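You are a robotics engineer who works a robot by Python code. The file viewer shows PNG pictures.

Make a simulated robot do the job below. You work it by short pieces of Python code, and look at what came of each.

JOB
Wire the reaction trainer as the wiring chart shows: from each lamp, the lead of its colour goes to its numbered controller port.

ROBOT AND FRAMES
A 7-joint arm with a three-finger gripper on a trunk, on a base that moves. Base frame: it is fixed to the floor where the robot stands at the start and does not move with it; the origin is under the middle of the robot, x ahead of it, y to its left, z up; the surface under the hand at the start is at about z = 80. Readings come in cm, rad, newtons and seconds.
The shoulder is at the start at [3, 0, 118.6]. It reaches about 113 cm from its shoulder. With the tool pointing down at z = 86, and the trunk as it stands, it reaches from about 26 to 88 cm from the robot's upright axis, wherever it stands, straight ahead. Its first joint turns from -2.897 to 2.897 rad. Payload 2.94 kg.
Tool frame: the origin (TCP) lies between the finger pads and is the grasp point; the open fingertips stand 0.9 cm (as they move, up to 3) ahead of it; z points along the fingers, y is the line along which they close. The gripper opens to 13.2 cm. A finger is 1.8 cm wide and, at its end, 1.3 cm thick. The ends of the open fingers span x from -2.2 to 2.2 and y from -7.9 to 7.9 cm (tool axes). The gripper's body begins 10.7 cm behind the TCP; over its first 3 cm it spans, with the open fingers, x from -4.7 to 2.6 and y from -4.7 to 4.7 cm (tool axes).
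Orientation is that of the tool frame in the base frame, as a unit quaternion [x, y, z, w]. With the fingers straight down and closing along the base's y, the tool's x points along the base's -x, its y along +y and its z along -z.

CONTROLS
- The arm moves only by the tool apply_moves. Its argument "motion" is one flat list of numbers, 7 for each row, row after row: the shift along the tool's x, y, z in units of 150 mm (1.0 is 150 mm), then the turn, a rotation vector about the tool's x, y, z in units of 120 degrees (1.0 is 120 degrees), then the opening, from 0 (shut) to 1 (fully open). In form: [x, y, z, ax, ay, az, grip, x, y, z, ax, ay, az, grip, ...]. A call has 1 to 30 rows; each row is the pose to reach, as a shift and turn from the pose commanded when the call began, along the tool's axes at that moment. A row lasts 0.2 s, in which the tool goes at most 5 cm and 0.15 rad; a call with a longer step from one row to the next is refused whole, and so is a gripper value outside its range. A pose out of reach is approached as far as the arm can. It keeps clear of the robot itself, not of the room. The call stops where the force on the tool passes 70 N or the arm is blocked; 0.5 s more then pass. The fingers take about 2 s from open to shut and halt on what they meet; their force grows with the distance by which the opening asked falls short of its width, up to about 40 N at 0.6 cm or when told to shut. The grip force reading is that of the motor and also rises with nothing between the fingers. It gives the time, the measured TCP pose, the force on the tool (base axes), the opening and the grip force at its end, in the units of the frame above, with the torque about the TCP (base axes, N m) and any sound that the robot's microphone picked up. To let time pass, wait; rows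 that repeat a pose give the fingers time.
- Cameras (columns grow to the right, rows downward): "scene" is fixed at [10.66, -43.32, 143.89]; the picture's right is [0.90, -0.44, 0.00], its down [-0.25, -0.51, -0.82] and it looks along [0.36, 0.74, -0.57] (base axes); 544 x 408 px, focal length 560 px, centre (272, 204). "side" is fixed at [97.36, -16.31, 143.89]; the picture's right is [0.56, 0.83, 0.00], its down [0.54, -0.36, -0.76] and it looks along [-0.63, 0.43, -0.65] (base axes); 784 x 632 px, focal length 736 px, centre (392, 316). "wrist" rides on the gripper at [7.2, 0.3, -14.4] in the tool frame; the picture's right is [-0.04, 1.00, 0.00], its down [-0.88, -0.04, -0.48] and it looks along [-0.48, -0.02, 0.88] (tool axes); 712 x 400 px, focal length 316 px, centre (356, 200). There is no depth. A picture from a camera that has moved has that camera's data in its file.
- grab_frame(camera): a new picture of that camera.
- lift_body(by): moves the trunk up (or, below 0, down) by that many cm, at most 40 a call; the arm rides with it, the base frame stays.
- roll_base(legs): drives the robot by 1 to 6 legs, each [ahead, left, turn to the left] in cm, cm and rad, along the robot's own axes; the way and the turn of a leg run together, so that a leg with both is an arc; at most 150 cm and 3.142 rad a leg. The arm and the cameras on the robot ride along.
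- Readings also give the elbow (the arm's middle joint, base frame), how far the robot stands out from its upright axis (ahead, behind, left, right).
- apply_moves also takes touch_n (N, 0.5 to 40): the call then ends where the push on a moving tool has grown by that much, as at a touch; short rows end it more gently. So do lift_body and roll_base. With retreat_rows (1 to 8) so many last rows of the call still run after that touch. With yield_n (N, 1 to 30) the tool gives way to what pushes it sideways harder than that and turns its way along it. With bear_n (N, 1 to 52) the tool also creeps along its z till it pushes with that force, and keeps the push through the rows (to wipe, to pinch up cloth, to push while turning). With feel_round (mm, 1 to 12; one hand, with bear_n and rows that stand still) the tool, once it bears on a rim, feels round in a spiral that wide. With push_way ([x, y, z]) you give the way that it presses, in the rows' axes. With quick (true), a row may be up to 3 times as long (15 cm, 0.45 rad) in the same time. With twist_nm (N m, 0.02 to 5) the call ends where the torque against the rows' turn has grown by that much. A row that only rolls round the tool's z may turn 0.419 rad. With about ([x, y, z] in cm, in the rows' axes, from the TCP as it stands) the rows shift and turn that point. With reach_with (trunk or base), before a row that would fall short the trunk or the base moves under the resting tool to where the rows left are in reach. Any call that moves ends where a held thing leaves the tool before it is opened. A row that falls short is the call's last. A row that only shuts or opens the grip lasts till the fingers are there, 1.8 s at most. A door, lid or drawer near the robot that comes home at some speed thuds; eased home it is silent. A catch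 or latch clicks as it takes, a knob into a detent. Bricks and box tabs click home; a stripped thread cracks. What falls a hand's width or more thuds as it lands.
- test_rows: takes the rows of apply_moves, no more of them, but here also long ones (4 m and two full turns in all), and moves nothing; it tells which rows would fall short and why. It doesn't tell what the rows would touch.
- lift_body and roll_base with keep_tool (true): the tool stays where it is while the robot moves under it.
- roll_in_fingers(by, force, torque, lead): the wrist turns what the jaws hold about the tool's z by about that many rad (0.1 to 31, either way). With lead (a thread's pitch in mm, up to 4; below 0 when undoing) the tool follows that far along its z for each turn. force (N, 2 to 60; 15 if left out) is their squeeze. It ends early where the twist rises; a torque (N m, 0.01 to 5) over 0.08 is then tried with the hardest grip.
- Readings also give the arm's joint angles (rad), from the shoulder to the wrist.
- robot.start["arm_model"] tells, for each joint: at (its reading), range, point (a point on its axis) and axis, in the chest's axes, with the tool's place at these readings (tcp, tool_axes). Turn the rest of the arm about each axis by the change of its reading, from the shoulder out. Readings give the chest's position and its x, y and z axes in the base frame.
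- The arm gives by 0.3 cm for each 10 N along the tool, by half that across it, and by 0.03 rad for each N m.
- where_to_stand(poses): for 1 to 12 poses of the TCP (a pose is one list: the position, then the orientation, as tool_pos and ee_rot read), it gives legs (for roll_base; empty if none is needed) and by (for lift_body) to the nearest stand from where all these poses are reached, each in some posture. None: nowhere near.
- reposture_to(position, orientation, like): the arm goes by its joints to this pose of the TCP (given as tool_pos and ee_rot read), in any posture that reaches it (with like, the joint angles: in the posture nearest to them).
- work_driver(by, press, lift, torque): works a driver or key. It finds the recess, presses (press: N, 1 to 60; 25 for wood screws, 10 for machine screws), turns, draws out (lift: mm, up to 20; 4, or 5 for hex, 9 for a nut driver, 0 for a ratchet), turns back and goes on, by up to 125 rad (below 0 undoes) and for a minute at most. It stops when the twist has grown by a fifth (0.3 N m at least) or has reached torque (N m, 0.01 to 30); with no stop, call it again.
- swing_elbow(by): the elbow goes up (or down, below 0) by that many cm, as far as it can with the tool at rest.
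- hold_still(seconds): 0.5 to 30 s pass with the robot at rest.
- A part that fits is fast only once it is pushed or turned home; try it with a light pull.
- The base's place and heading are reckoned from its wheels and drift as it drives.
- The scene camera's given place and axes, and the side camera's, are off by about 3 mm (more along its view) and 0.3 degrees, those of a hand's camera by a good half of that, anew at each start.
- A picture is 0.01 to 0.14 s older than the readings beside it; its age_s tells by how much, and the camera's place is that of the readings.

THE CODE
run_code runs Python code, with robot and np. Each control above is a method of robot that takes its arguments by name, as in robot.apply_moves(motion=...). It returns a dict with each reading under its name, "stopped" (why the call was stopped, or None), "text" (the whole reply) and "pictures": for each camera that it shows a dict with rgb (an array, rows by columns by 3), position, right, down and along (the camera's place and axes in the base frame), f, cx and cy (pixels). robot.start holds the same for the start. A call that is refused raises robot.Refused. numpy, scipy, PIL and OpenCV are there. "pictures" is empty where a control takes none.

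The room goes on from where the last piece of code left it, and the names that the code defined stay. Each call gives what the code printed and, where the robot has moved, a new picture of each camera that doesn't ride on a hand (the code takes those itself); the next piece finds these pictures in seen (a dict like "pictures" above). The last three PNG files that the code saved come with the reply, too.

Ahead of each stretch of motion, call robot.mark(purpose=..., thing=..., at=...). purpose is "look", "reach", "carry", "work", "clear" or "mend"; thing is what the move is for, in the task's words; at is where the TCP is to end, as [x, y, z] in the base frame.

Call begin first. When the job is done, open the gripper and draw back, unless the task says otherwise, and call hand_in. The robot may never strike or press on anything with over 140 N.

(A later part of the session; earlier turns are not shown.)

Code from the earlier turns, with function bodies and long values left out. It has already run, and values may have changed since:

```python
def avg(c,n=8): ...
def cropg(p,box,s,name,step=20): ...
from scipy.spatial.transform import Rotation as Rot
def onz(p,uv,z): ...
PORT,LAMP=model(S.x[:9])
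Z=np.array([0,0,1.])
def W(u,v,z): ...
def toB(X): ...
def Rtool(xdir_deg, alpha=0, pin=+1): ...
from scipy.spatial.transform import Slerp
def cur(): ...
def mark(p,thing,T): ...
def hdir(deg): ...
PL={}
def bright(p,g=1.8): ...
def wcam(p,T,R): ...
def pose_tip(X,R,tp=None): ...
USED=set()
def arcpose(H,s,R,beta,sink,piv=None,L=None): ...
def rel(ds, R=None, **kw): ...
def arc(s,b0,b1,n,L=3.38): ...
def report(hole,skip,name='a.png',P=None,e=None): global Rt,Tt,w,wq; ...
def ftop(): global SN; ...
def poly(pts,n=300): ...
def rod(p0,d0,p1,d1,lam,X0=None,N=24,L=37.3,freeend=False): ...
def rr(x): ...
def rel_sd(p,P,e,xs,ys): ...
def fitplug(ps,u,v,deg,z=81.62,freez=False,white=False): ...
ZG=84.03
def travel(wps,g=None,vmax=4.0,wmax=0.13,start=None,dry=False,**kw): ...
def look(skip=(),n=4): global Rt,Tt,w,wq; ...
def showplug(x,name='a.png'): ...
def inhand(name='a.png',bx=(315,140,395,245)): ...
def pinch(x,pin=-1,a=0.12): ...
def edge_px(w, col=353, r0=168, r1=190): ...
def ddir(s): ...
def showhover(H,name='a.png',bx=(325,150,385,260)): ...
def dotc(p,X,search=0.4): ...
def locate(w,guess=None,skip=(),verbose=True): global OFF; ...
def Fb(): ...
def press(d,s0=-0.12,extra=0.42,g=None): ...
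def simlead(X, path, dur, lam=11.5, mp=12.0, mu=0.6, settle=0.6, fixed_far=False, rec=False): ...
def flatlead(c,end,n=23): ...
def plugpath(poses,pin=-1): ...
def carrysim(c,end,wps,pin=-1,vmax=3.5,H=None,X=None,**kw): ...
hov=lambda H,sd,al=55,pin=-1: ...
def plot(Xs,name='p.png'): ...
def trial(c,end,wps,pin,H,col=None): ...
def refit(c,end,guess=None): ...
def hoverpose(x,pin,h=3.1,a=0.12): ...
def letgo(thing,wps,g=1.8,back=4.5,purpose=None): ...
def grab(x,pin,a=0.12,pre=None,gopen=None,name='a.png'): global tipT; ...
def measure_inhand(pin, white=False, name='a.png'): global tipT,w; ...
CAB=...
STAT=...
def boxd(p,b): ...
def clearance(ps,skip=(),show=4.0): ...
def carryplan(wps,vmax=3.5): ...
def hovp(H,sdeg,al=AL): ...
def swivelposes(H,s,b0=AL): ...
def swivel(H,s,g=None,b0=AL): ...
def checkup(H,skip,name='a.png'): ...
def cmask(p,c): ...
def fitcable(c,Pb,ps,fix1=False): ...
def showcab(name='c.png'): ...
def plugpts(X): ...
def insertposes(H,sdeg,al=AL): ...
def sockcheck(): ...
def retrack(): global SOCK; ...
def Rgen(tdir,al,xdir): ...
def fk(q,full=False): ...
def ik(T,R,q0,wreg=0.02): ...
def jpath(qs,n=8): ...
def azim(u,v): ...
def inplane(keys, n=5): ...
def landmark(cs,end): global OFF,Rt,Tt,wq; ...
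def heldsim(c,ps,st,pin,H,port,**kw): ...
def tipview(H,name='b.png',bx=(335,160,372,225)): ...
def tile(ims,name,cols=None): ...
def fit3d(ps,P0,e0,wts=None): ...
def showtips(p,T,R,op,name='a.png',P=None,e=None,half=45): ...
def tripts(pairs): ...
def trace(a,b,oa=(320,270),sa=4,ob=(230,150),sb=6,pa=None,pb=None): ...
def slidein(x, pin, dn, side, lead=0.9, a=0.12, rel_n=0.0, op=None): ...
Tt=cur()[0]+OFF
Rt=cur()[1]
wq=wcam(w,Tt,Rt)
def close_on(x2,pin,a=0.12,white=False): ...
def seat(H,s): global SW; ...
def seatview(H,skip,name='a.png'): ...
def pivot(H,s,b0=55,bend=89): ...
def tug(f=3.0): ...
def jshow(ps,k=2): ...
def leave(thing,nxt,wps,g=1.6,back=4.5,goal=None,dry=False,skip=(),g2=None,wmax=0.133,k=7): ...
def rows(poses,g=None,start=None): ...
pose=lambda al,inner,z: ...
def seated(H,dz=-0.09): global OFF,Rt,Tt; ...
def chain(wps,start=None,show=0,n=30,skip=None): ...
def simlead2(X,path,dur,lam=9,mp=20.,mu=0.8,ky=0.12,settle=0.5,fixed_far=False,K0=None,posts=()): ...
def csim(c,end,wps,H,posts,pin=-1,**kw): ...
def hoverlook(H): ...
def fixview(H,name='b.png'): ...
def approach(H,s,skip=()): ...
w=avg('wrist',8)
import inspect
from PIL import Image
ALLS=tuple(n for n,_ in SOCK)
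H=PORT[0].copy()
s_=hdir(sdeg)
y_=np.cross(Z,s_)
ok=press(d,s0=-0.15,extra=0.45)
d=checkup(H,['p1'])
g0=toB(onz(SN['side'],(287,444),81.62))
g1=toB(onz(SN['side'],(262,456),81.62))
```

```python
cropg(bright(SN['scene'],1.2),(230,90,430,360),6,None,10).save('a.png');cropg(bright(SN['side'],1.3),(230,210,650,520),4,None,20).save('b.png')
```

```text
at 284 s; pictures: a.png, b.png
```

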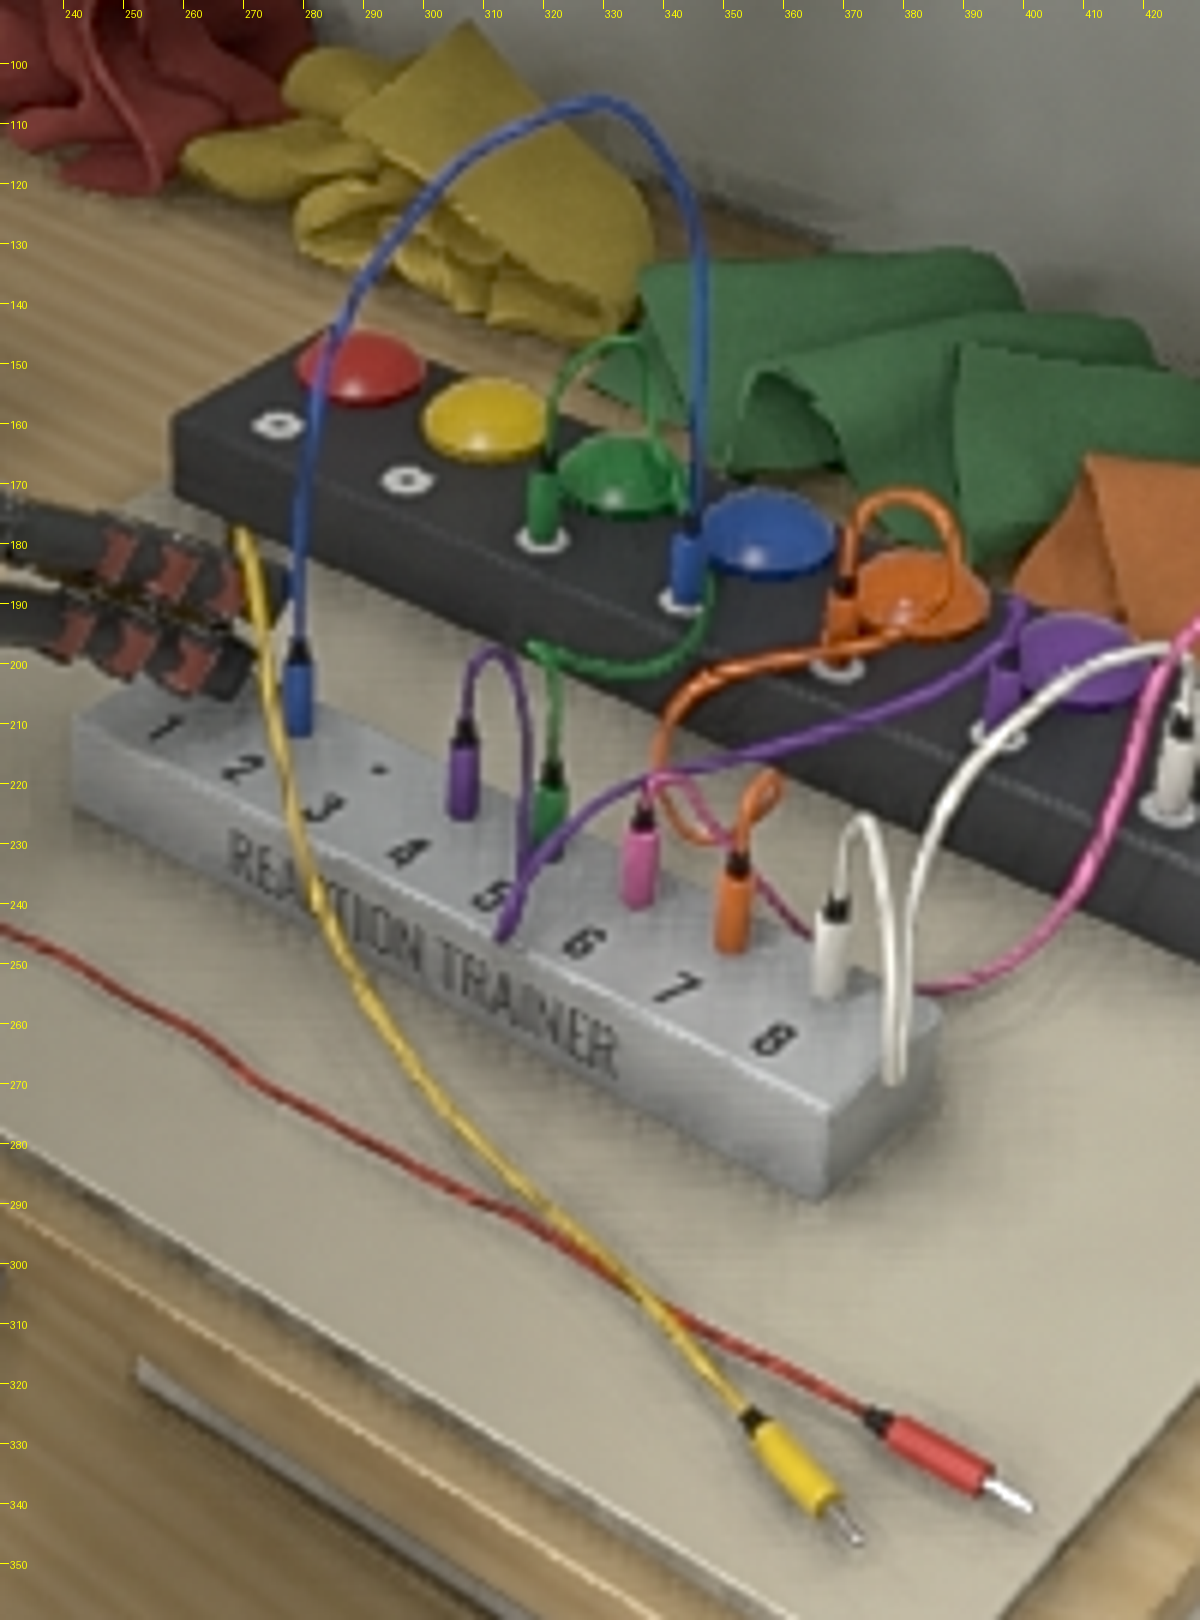

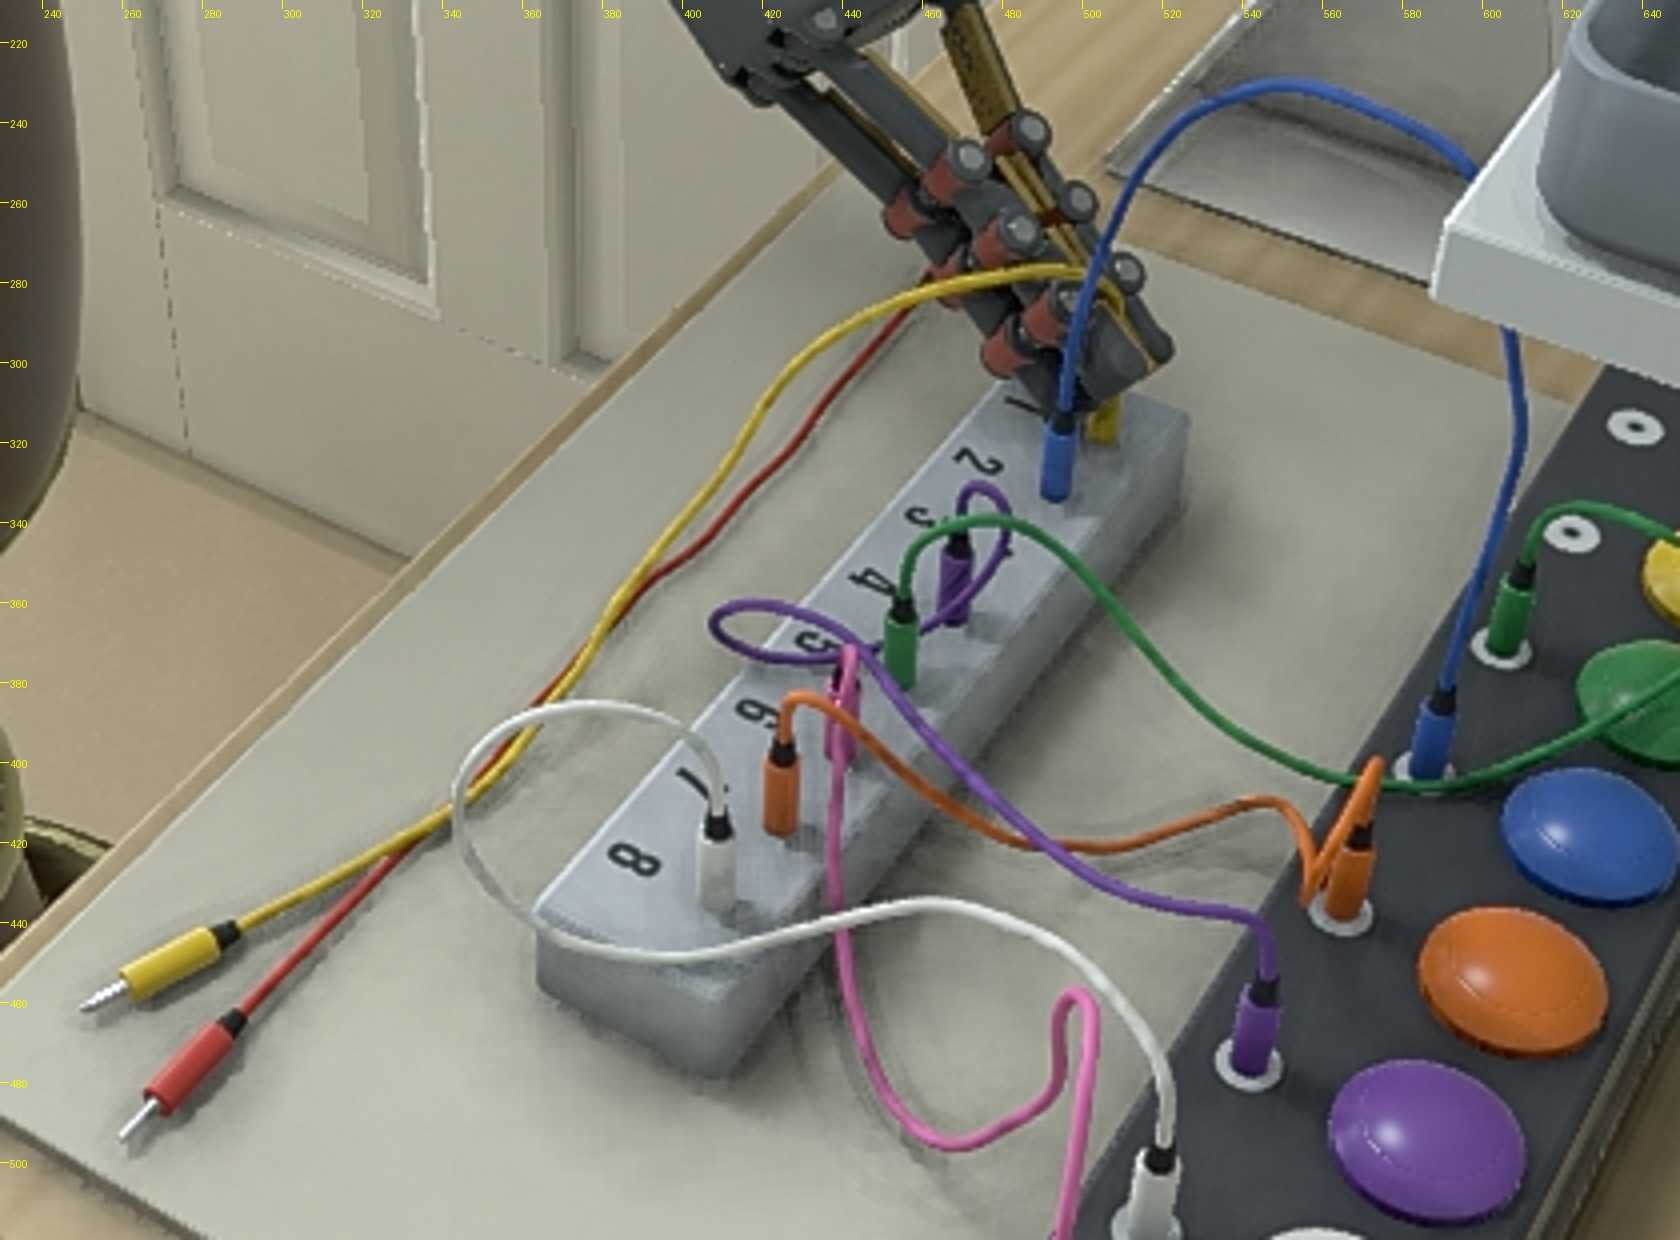

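```python
tr=lambda a,b:trace(a,b,oa=(230,210),sa=4,ob=(230,90),sb=6)
CAB['yellow']=tr([(1120,310),(1100,277),(1060,268),(990,277),(900,302),(810,348),(765,405),(720,470),(650,555),(605,630),(560,690),(490,780),(420,830),(330,880),(240,925)],
 [(240,560),(238,532),(250,565),(270,690),(290,810),(320,910),(365,1005),(440,1110),(520,1200),(620,1280),(690,1345),(745,1410)])
print(CAB['yellow'][::4].round(1))
CAB['purple']=tr([(962,530),(963,498),(980,485),(1003,510),(1000,565),(950,617),(880,648),(810,661),(750,655),(713,628),(735,607),(780,607),(835,630),(885,685),(950,760),(1030,835),(1110,888),(1190,908),(1250,917),(1268,945),(1268,975)],
 [(466,715),(472,672),(497,650),(520,685),(528,760),(524,850),(512,910),(500,938),(515,905),(545,860),(600,805),(680,770),(780,748),(880,710),(970,660),(1005,620),(1017,600),(1015,640)])
print(CAB['purple'][::4].round(1))
x=PL['yellow','R'];hp=hoverpose(x,1);xd=x[2]%360
wps=[(W(-10.5,11,95.5),Rgen(156,43,333)),(W(-14,0,96),Rgen(135,24,302)),(W(-13.5,-12,92.5),Rgen(118,6,xd+16)),hp]
ps=leave("yellow lead's plug","yellow lead's right plug",wps,g=1.5,dry=True,skip=('p1',));jshow(ps,2)
```

```text
len 34.5 err 0.12
[[ -0.   10.5  90.3]
 [ -2.1   8.4  92. ]
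 [ -4.4   5.7  91.7]
 [ -6.5   3.4  90.2]
 [ -7.6   1.5  87.4]
 [ -8.6  -1.   85.2]
 [ -9.   -3.9  83.1]
 [ -9.4  -7.1  81.7]
 [ -9.9 -10.5  81.4]
 [-10.8 -13.9  81.6]]
len 35.0 err 0.11
[[-0.1  1.6 88.4]
 [ 1.4  0.8 88.3]
 [-0.4 -0.8 85.7]
 [-3.3 -2.5 84.6]
 [-4.2 -3.8 87.1]
 [-1.1 -4.4 88.7]
 [ 2.  -6.  89. ]
 [ 5.1 -7.8 89.4]
 [ 8.4 -9.  89.7]
 [11.7 -8.8 89.9]]
{'yellow': (2.6, 'fing', 14.0)}
21 every row is in reach
[-1.6 11.5 88.7] [-0.95  0.44  0.72  1.95 -2.31  0.93 -0.02]
[-1.6 11.5 88.7] [-0.95  0.44  0.72  1.95 -2.31  0.93 -0.02]
[-4.7 12.4 90.9] [-1.02  0.37  0.71  2.03 -2.25  0.94 -0.02]
[-10.1  11.6  95.2] [-1.07  0.22  0.56  2.19 -1.93  0.72 -0.16]
[-11.8   7.6  95.8] [-0.96  0.19  0.47  2.26 -1.74  0.57 -0.24]
[-13.3   2.6  96. ] [-0.8   0.19  0.37  2.32 -1.56  0.44 -0.35]
[-14.3  -1.9  95.9] [-0.63  0.24  0.24  2.38 -1.3   0.33 -0.54]
[-14.3  -6.1  94.9] [-0.45  0.33  0.12  2.41 -0.99  0.26 -0.77]
[-13.7 -10.5  93.2] [-0.28  0.45  0.01  2.39 -0.51  0.23 -1.17]
[-12.9 -15.   89.9] [-0.13  0.57 -0.01  2.3  -0.13  0.25 -1.45]
[-12.2 -17.3  87.1] [-0.06  0.65 -0.    2.23  0.01  0.26 -1.54]
at 284 s; pictures: scene, side
```

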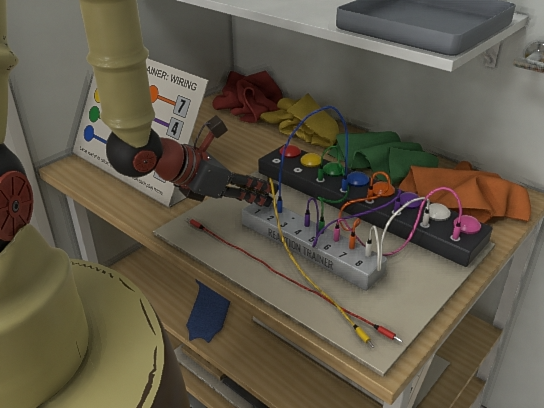

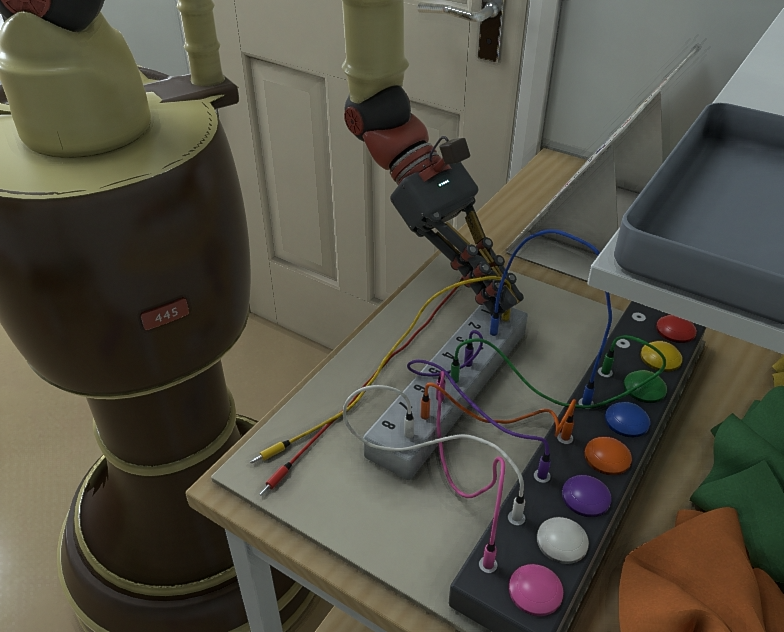

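```python
ps=leave("yellow lead's plug","yellow lead's right plug",wps,g=1.5,skip=('p1',))
ftop();retrack()
OFF=W(0.3,-0.07,0.25)-W(0,0,0)
look(skip=ALLS);Image.fromarray(w['rgb']).resize((1424,800),Image.LANCZOS).save('w.png')
old=PL['yellow','R'].copy();refit('yellow','R');print(old,fitplug([wq],*old[:3]),PL['red','R'],fitplug([wq],*PL['red','R'][:3]))
```

```text
{'yellow': (2.6, 'fing', 14.0)}
21 every row is in reach
t 289.2 TCP(b) [-12.243 -17.249  87.25 ] F(b) [-0.01  -0.538  0.   ] M [0.02, 0.01, 0.01] open 1.49 gf 0.1 q [-0.073, 0.635, 0.002, 2.251, -0.014, 0.246, -1.504] stop None
    joints allow a turn about the tool's z of: [4.538, -1.396]
l 2 shift [-0.06  0.02] turn deg -0.18 res 0.006
no sockets
yellow R [-12.66  -17.552 -98.089  81.62 ]
[ -12.206  -17.429 -111.583   81.62 ] [-12.626 -17.592 -97.923  81.62 ] [-10.035 -19.716 -90.049  81.62 ] [ -9.993 -19.832 -90.077  81.62 ]
at 289 s; pictures: scene, side, w.png
```

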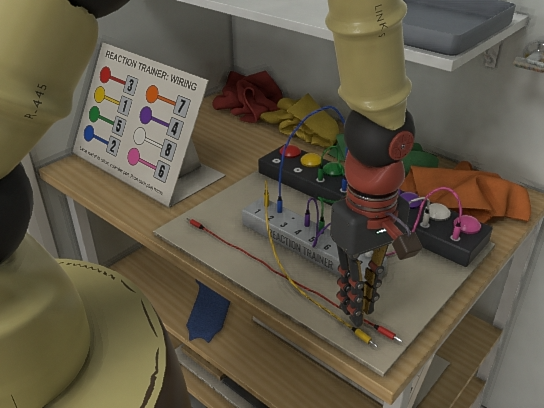

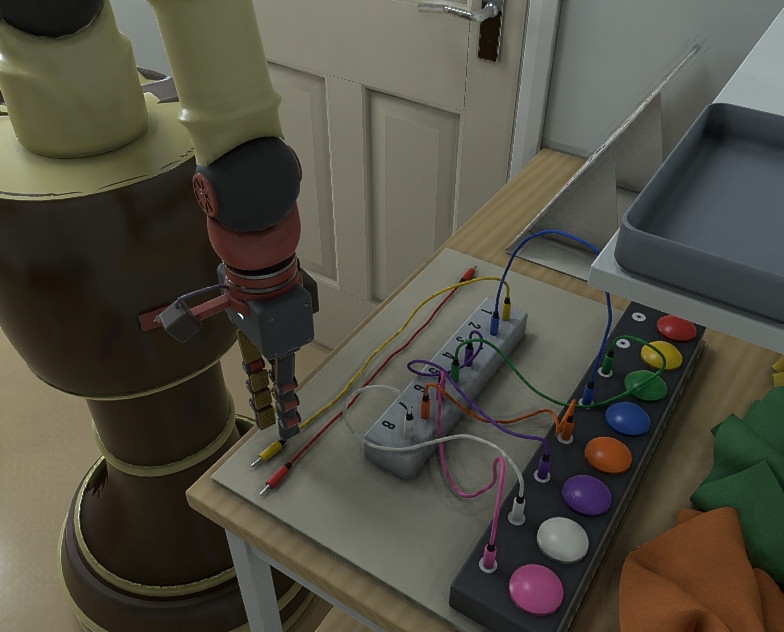

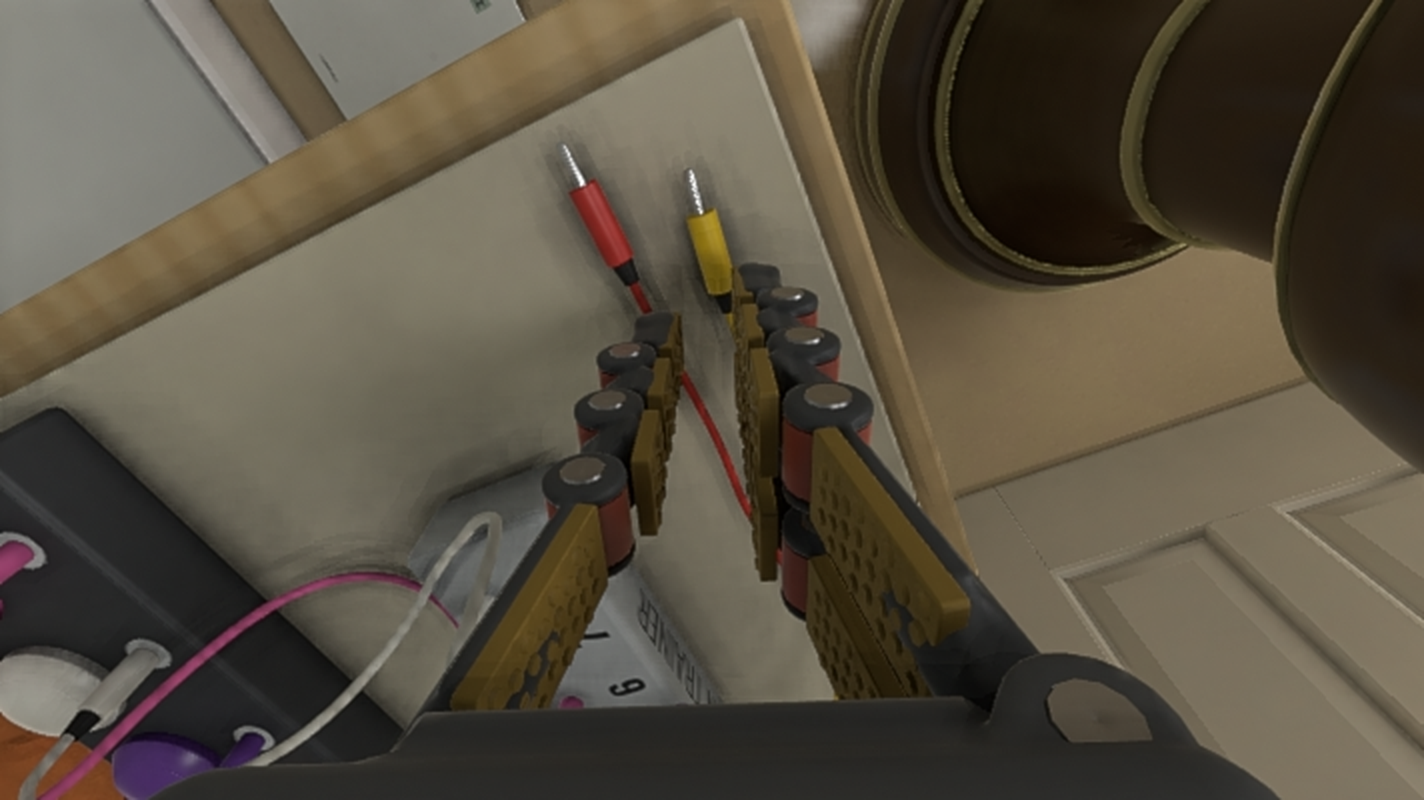

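```python
landmark(['yellow','red'],'R')
x=fitplug([wq],*PL['yellow','R'][:3]);print(x)
R=Rtool(x[2],0,1);T=W(x[0],x[1],ZG)-hdir(x[2])*0.14;h=Tt[2]-ZG;sl=Slerp([0,1],Rot.from_matrix([Rt,R]))
pre=[(Tt+(T-Tt)*[a,a,b],sl(c).as_matrix()) for a,b,c in((0.4,0.1,0.35),(0.85,0.3,0.8),(1,0.55,1),(1,0.78,1),(1,0.92,1))]
mark('reach',"yellow lead's right plug",T)
r=grab(x,1,a=0.14,pre=pre);measure_inhand(1)
```

```text
landmarks: off(b) [0.284 0.033 0.138] res 0.04
[-12.657 -17.514 -97.831  81.62 ]
t 292.0 TCP(b) [-12.76  -17.368  83.66 ] F(b) [0.841 2.25  3.8  ] M [-0.01, -0.01, 0.02] open 0.98 gf 25.9 q [-0.065, 0.696, 0.04, 2.225, -0.003, 0.176, -1.77] stop None
    joints allow a turn about the tool's z of: [4.712, -1.222]
edge 171.90642309188843
a 0.2678453835735253 tipT [ 4.068 -0.06   2.4  ]
at 292 s; pictures: scene, side, a.png
```

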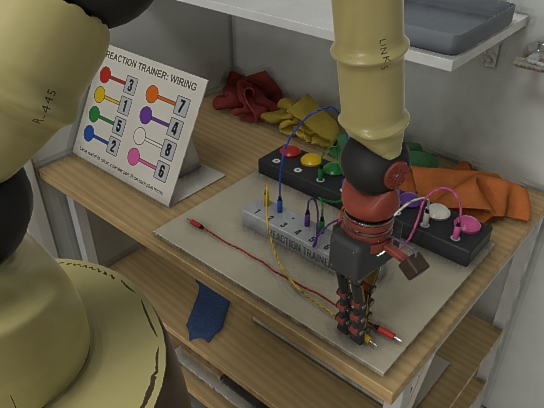

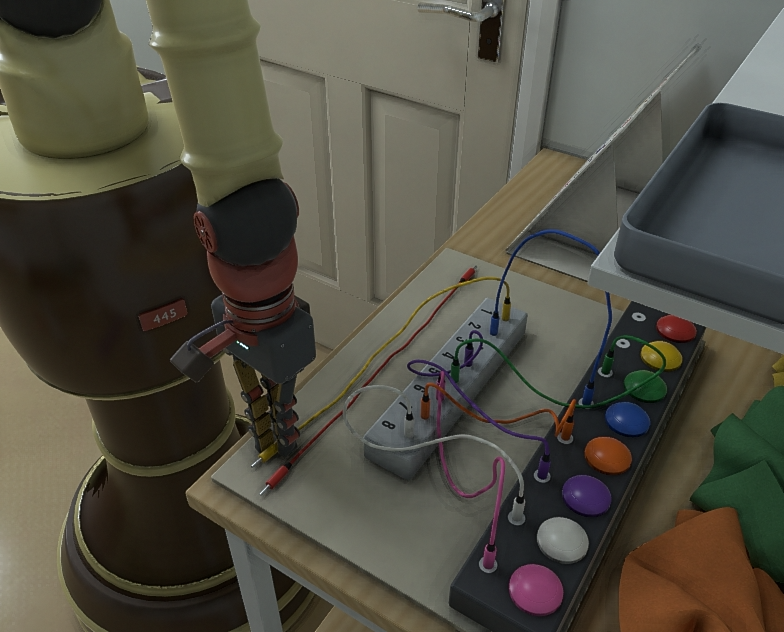

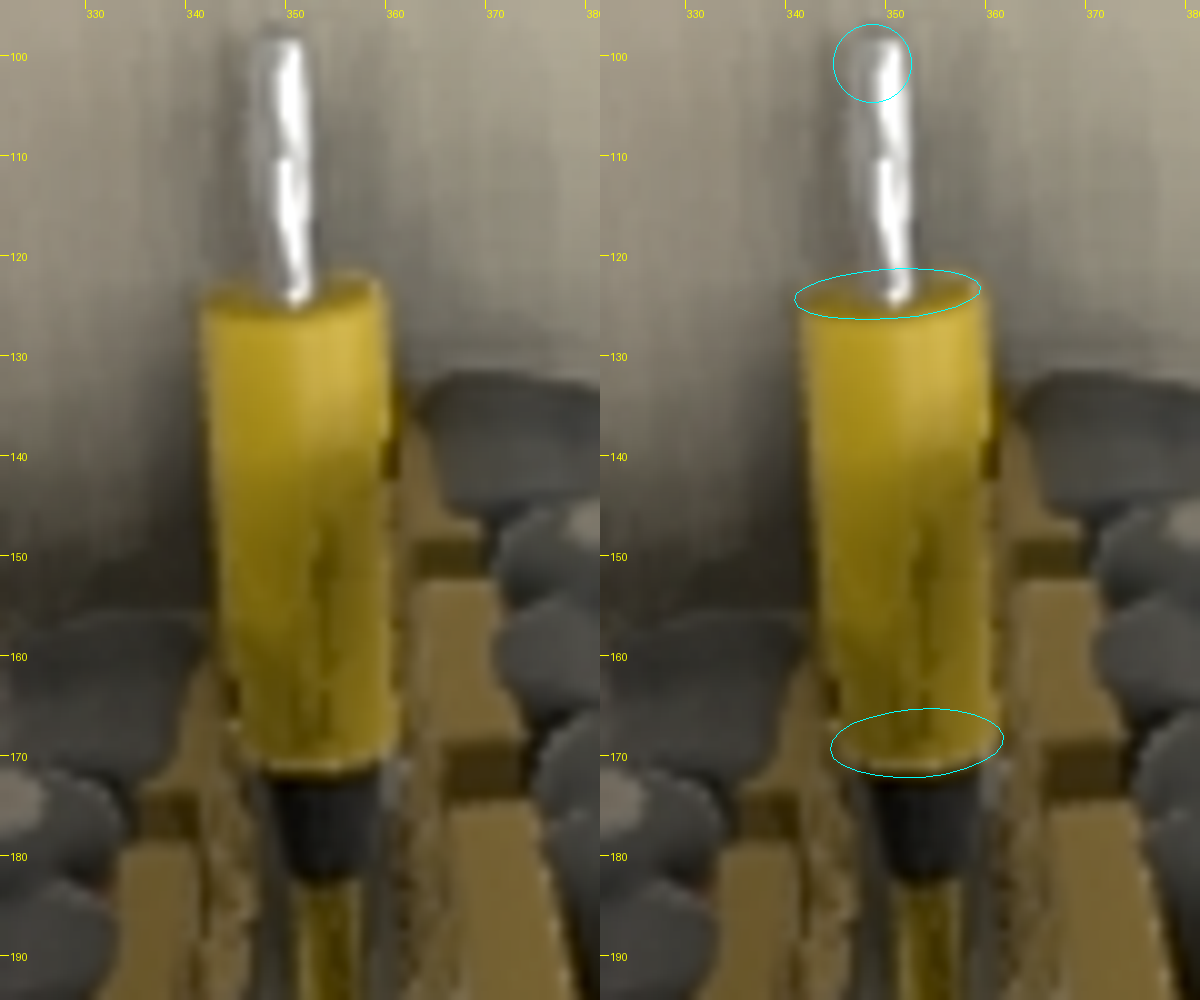

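```python
tipT=np.array([4.02,-0.045,2.4]);H=LAMP[1].copy()
print(STAT['chart'].min(0),STAT['chart'].max(0))
for sd in (145,150,155,160,165,170):
    print(sd,end=' ');ip=insertposes(H,sd);clearance(ip,('yellow','panel'),show=6)
cropg(bright(avg('scene',3),1.2),(230,90,430,360),6,None,10).save('a.png');cropg(bright(avg('side',3),1.3),(230,210,650,520),4,None,20).save('b.png')
```

```text
[-8.6 29.3 80.8] [  4.2  53.3 103.3]
145 {'green': (3.0, 'thumb', 1.0), 'chart': (0.5, 'wrist', 5.0), 'l3': (2.5, 'thumb', 1.0)}
150 {'green': (3.0, 'thumb2', 0.0), 'chart': (2.1, 'wrist', 5.0), 'l3': (2.7, 'thumb', 1.0)}
155 {'green': (3.1, 'thumb2', 0.0), 'chart': (3.2, 'body', 5.0), 'l3': (2.9, 'thumb', 1.0)}
160 {'blue': (5.7, 'body', 5.0), 'green': (3.2, 'thumb2', 0.0), 'chart': (4.4, 'body', 5.0), 'l3': (3.1, 'thumb', 1.0), 'p1': (5.5, 'body', 5.0)}
165 {'blue': (4.9, 'body', 5.0), 'green': (3.3, 'thumb2', 0.5), 'chart': (5.9, 'body', 5.0), 'l3': (3.1, 'thumb2', 1.0), 'p1': (5.0, 'body', 5.0)}
170 {'blue': (4.0, 'body', 5.0), 'green': (3.4, 'thumb2', 0.5), 'l3': (3.0, 'thumb2', 1.0), 'p1': (4.7, 'body', 5.0)}
at 292 s; pictures: a.png, b.png
```

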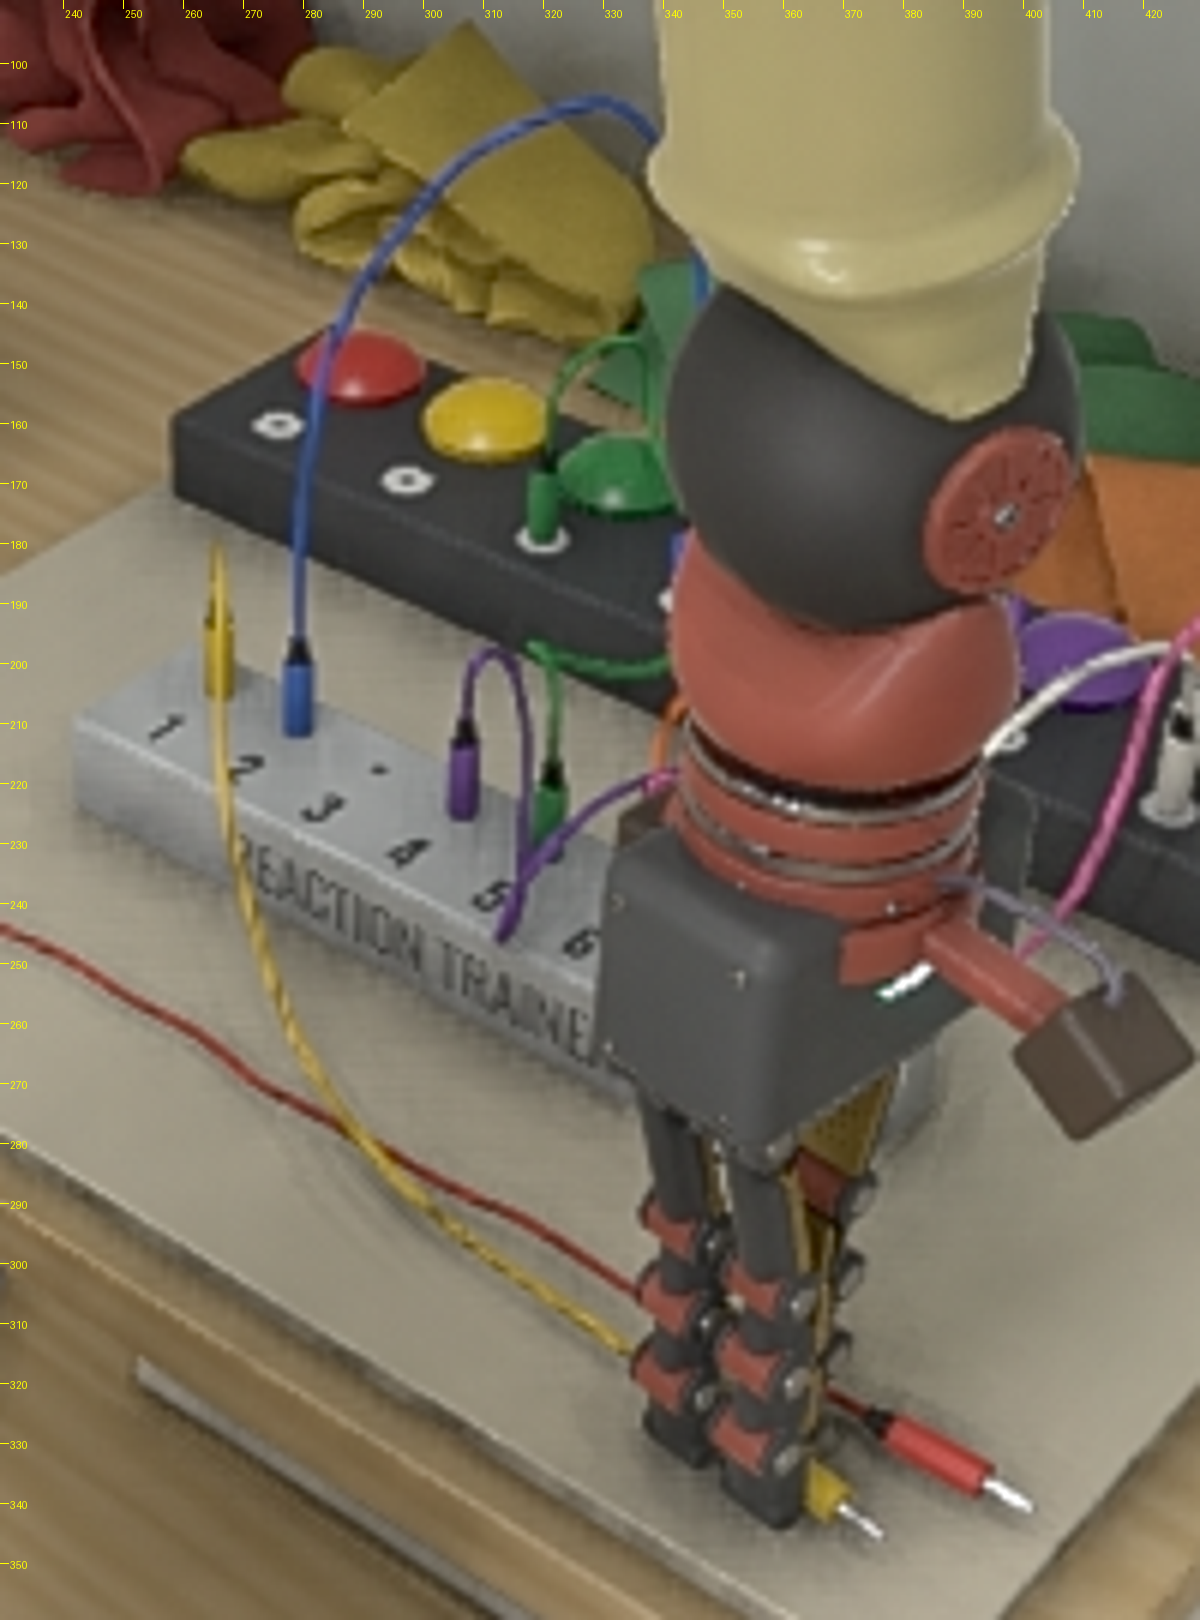

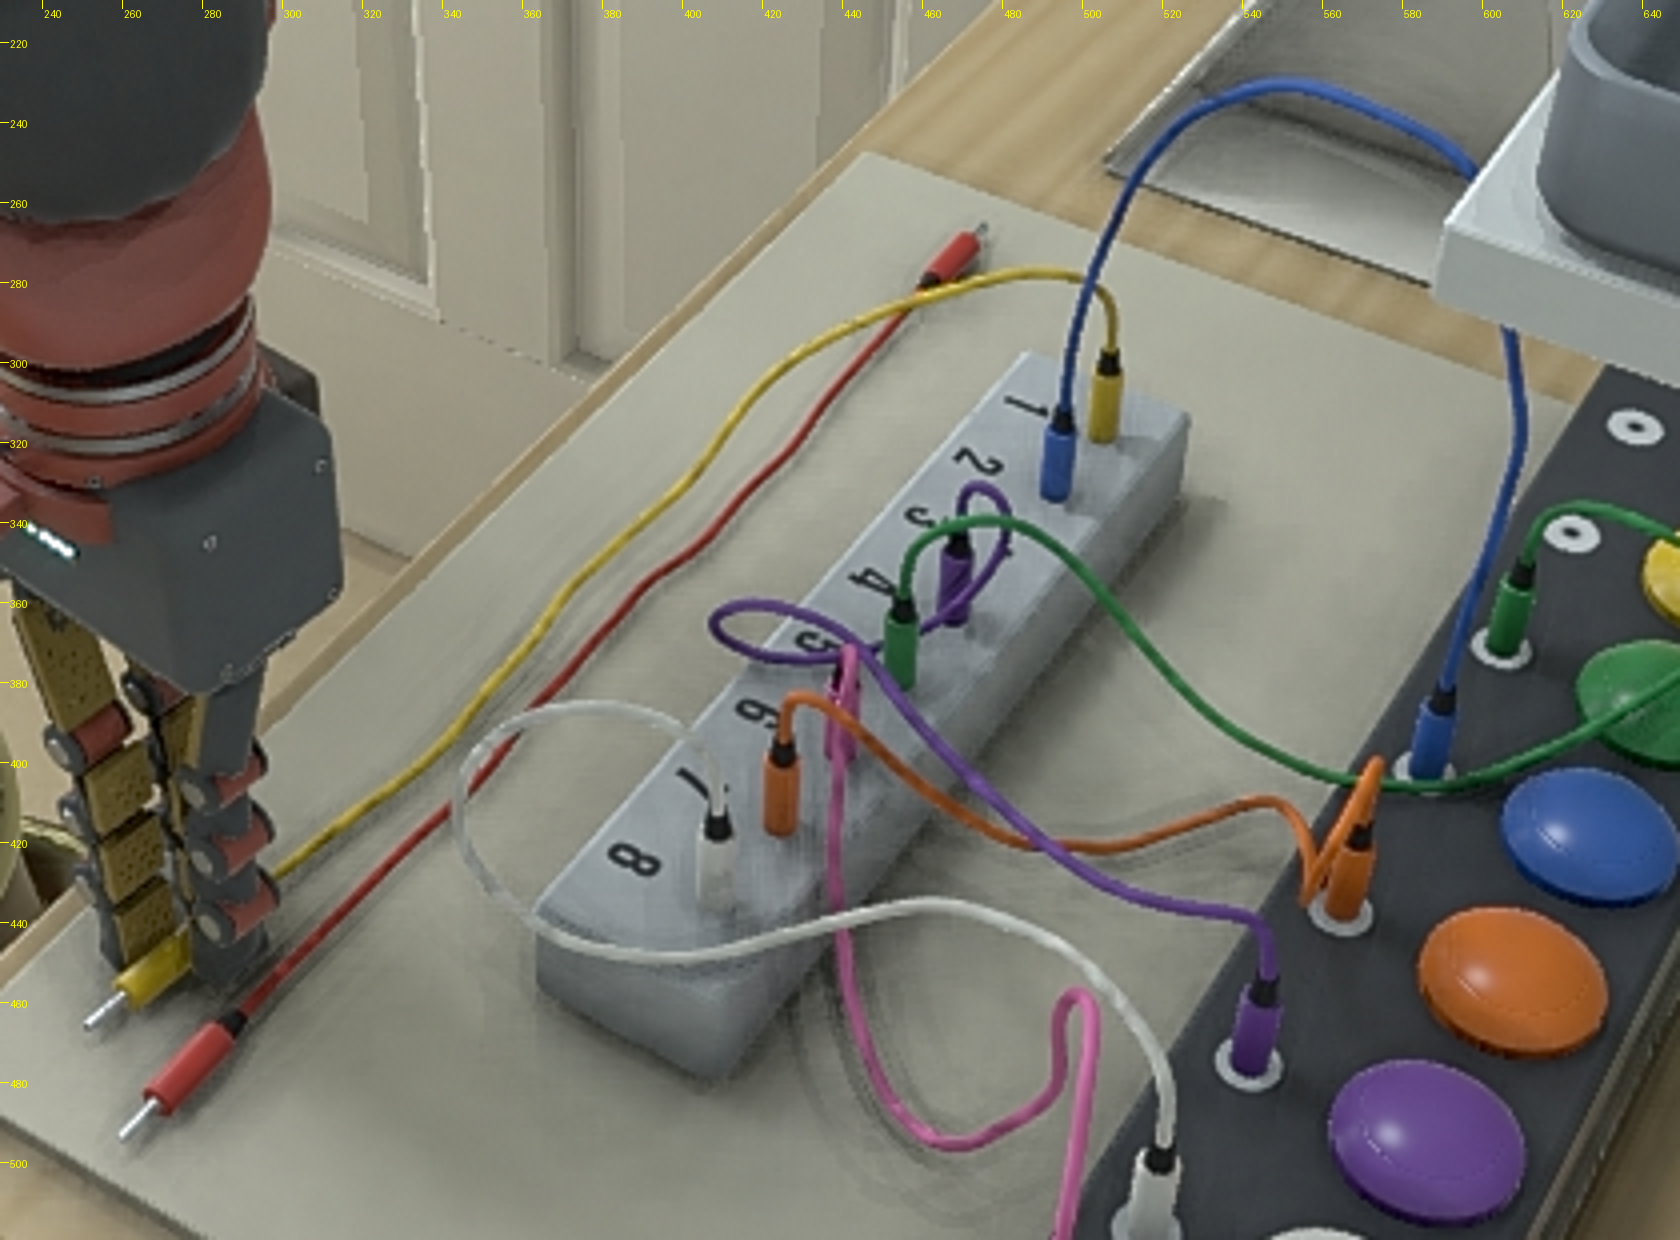

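```python
sdeg=158;s_=hdir(sdeg);y_=np.cross(Z,s_);hp=hovp(H,sdeg);hp=(hp[0]+Z*0.6,hp[1]);print(toB(hp[0]))
CAB['yellow']=tr([(1108,350),(1110,305),(1085,279),(1030,272),(960,285),(870,318),(790,360),(735,415),(680,490),(600,560),(545,625),(490,695),(440,760),(360,820),(280,872),(235,915)],
 [(218,610),(217,570),(217,548),(220,660),(227,790),(250,910),(290,1030),(350,1130),(430,1215),(530,1285),(630,1350),(735,1425)])
print(CAB['yellow'][::4].round(1))
def heldX(cab,port,pin=1):
    T,R=cur();T=T+OFF;pp=plugpath([(T,R)],pin)[0];b=toB(port)
    c=poly(np.vstack([pp[1],cab[::-1][2:-2],b+[0,0,3.4]]),21)
    return np.vstack([pp[0],c,b+[0,0,0.05]])
posts=[(0,7.94,97,1.0),(0,1.6,89,1.0),(0,-1.6,89,1.0),(0,11.1,87.6,0.9),(13.5,8.9,90,1.0),(13.5,3.1,98,1.0)]
def fsim(X,wps,H,sdeg,posts,**kw):
    ps,st=carryplan(wps);ps=[st]+ps+[p for p in insertposes(H,sdeg)[1:]]
    return simlead2(X,plugpath(ps,1),0.2*len(ps),posts=posts,fixed_far=True,**kw)[0]
X0=heldX(CAB['yellow'],PORT[0]);print(X0.shape,np.linalg.norm(np.diff(X0,axis=0),axis=1).sum())
LO=[(W(-14,-12,92),Rgen(115,8,240)),(W(-13,2,95),Rgen(135,25,200)),(W(-7,15,97),Rgen(152,42,172)),(W(5,18,95.5),Rgen(158,53,160))]
HI=[(W(-13,-12,95),Rgen(115,8,240)),(W(-11,1,105),Rgen(135,25,200)),(W(-3,14,105),Rgen(152,42,172)),(W(7,17,97.5),Rgen(158,53,160))]
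res=[]
for wp,c in((LO,'yellow'),(HI,'orange')):
    for lam in (7,8.5): res.append((fsim(X0,wp+[hp],H,sdeg,posts,lam=lam,ky=0.3),c))
    ps,st_=carryplan(wp+[hp]);clearance(ps,('yellow',),show=6);print(len(ps))
plot(res)
```

```text
[14.255 14.472 90.879]
len 36.5 err 0.12
[[ -0.3  11.1  88.2]
 [ -1.7   9.8  91.1]
 [ -4.4   7.3  90.9]
 [ -6.9   5.1  89.4]
 [ -8.6   2.9  86.9]
 [ -9.9   0.5  84.4]
 [-11.   -2.7  82.7]
 [-11.3  -6.2  81.4]
 [-11.5  -9.9  81.1]
 [-12.1 -13.6  81.5]]
(23, 3) 43.64207977337879
{'white': (4.2, 'pt2', 0.0), 'green': (3.2, 'thumb2', 23.0), 'chart': (4.4, 'body', 21.5), 'panel': (2.5, 'fing', 23.0), 'l3': (3.3, 'thumb', 23.0)}
24
{'white': (4.2, 'pt2', 0.0), 'green': (3.2, 'thumb2', 23.0), 'chart': (4.5, 'body', 22.0), 'panel': (2.5, 'fing', 23.0), 'l3': (3.3, 'thumb', 23.0)}
24
at 292 s; pictures: p.png
```

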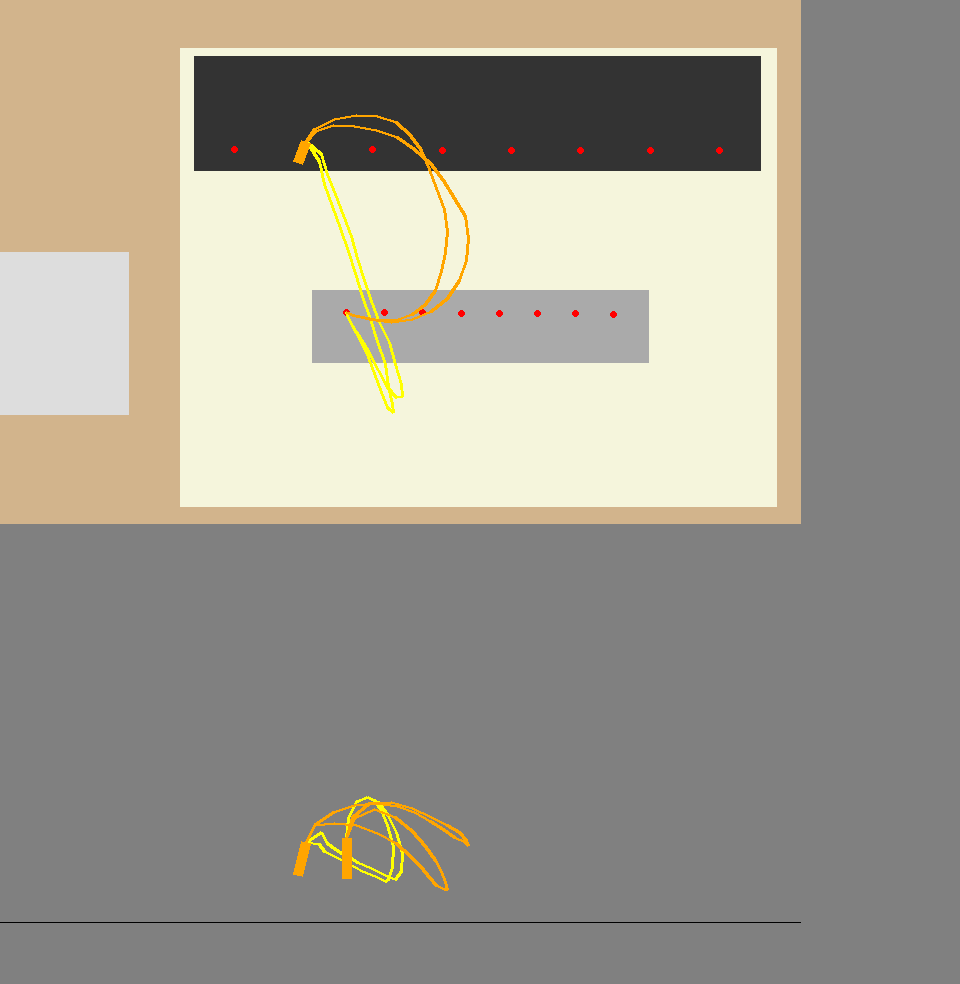

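```python
src=inspect.getsource(simlead2).replace('def simlead2','def simlead3').replace('posts=()):','posts=(),wire=None):').replace("        X+=dt*Vv;","""        if wire is not None and i%2==0:
            Xm=np.vstack([X,(X[1:]+X[:-1])/2]);dd=Xm[:,None]-wire[None];ds=np.sqrt((dd*dd).sum(2));b=ds.argmin(1);dm=ds[np.arange(len(Xm)),b]
            for a in np.nonzero(dm<0.8)[0]:
                nn=dd[a,b[a]]/(dm[a]+1e-9);js=[a] if a<n else [a-n,a-n+1];vn=(Vv[js].mean(0)*nn).sum();Vv[js]+=max((0.8-dm[a])*60-vn,0)*nn
        X+=dt*Vv;""")
exec(src)
wire=poly(np.vstack([[0,7.94,85],CAB['blue'],[13.5,3.1,85]]),70)
def fsim(X,wps,H,sdeg,posts,**kw):
    ps,st=carryplan(wps);ps=[st]+ps+[p for p in insertposes(H,sdeg)[1:]];pp=plugpath(ps,1);b=toB(H);pp+=[np.array([b+[0,0,0.05],b+[0,0,3.4]])]*3
    return simlead3(X,pp,0.2*len(pp),posts=posts,fixed_far=True,wire=wire,**kw)[0]
sdeg=162;s_=hdir(sdeg);y_=np.cross(Z,s_);hp=hovp(H,sdeg);hp=(hp[0]+Z*0.6,hp[1])
posts=[(0,1.6,89,1.0),(0,-1.6,89,1.0),(0,11.1,86.6,0.9),(13.5,8.9,90,1.0)]
H1=[(W(-13,-12,95),Rgen(115,8,240)),(W(-11,1,106),Rgen(135,25,205)),(W(-3,15,108),Rgen(155,42,178)),(W(8,18,99),Rgen(164,53,166))]
H2=[(W(-13,-12,95),Rgen(115,8,240)),(W(-13,3,102),Rgen(135,25,205)),(W(-5,18,103),Rgen(160,42,180)),(W(8,20,98),Rgen(170,53,172))]
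res=[]
for wp,c in((H1,'orange'),(H2,'yellow')):
    for lam,ky in ((7,.3),(8.5,.3),(8.5,.15)): res.append((fsim(X0,wp+[hp],H,sdeg,posts,lam=lam,ky=ky),c))
    ps,st_=carryplan(wp+[hp]);clearance(ps,('yellow',),show=6);print(len(ps),robot.test_rows(motion=rows(ps,start=st_))['text'])
plot(res+[(wire,'blue')])
```

```text
{'white': (4.2, 'pt2', 0.0), 'blue': (5.4, 'body', 23.0), 'green': (3.3, 'thumb2', 23.0), 'chart': (4.9, 'body', 20.0), 'panel': (2.6, 'fing', 23.0), 'l3': (3.5, 'thumb2', 23.0)}
24 every row is in reach
{'white': (4.2, 'pt2', 0.0), 'blue': (5.4, 'body', 23.0), 'green': (3.3, 'thumb2', 23.0), 'chart': (4.0, 'body', 20.0), 'panel': (2.6, 'fing', 23.0), 'l3': (3.5, 'thumb2', 23.0)}
24 every row is in reach
at 292 s; pictures: scene, side, p.png
```

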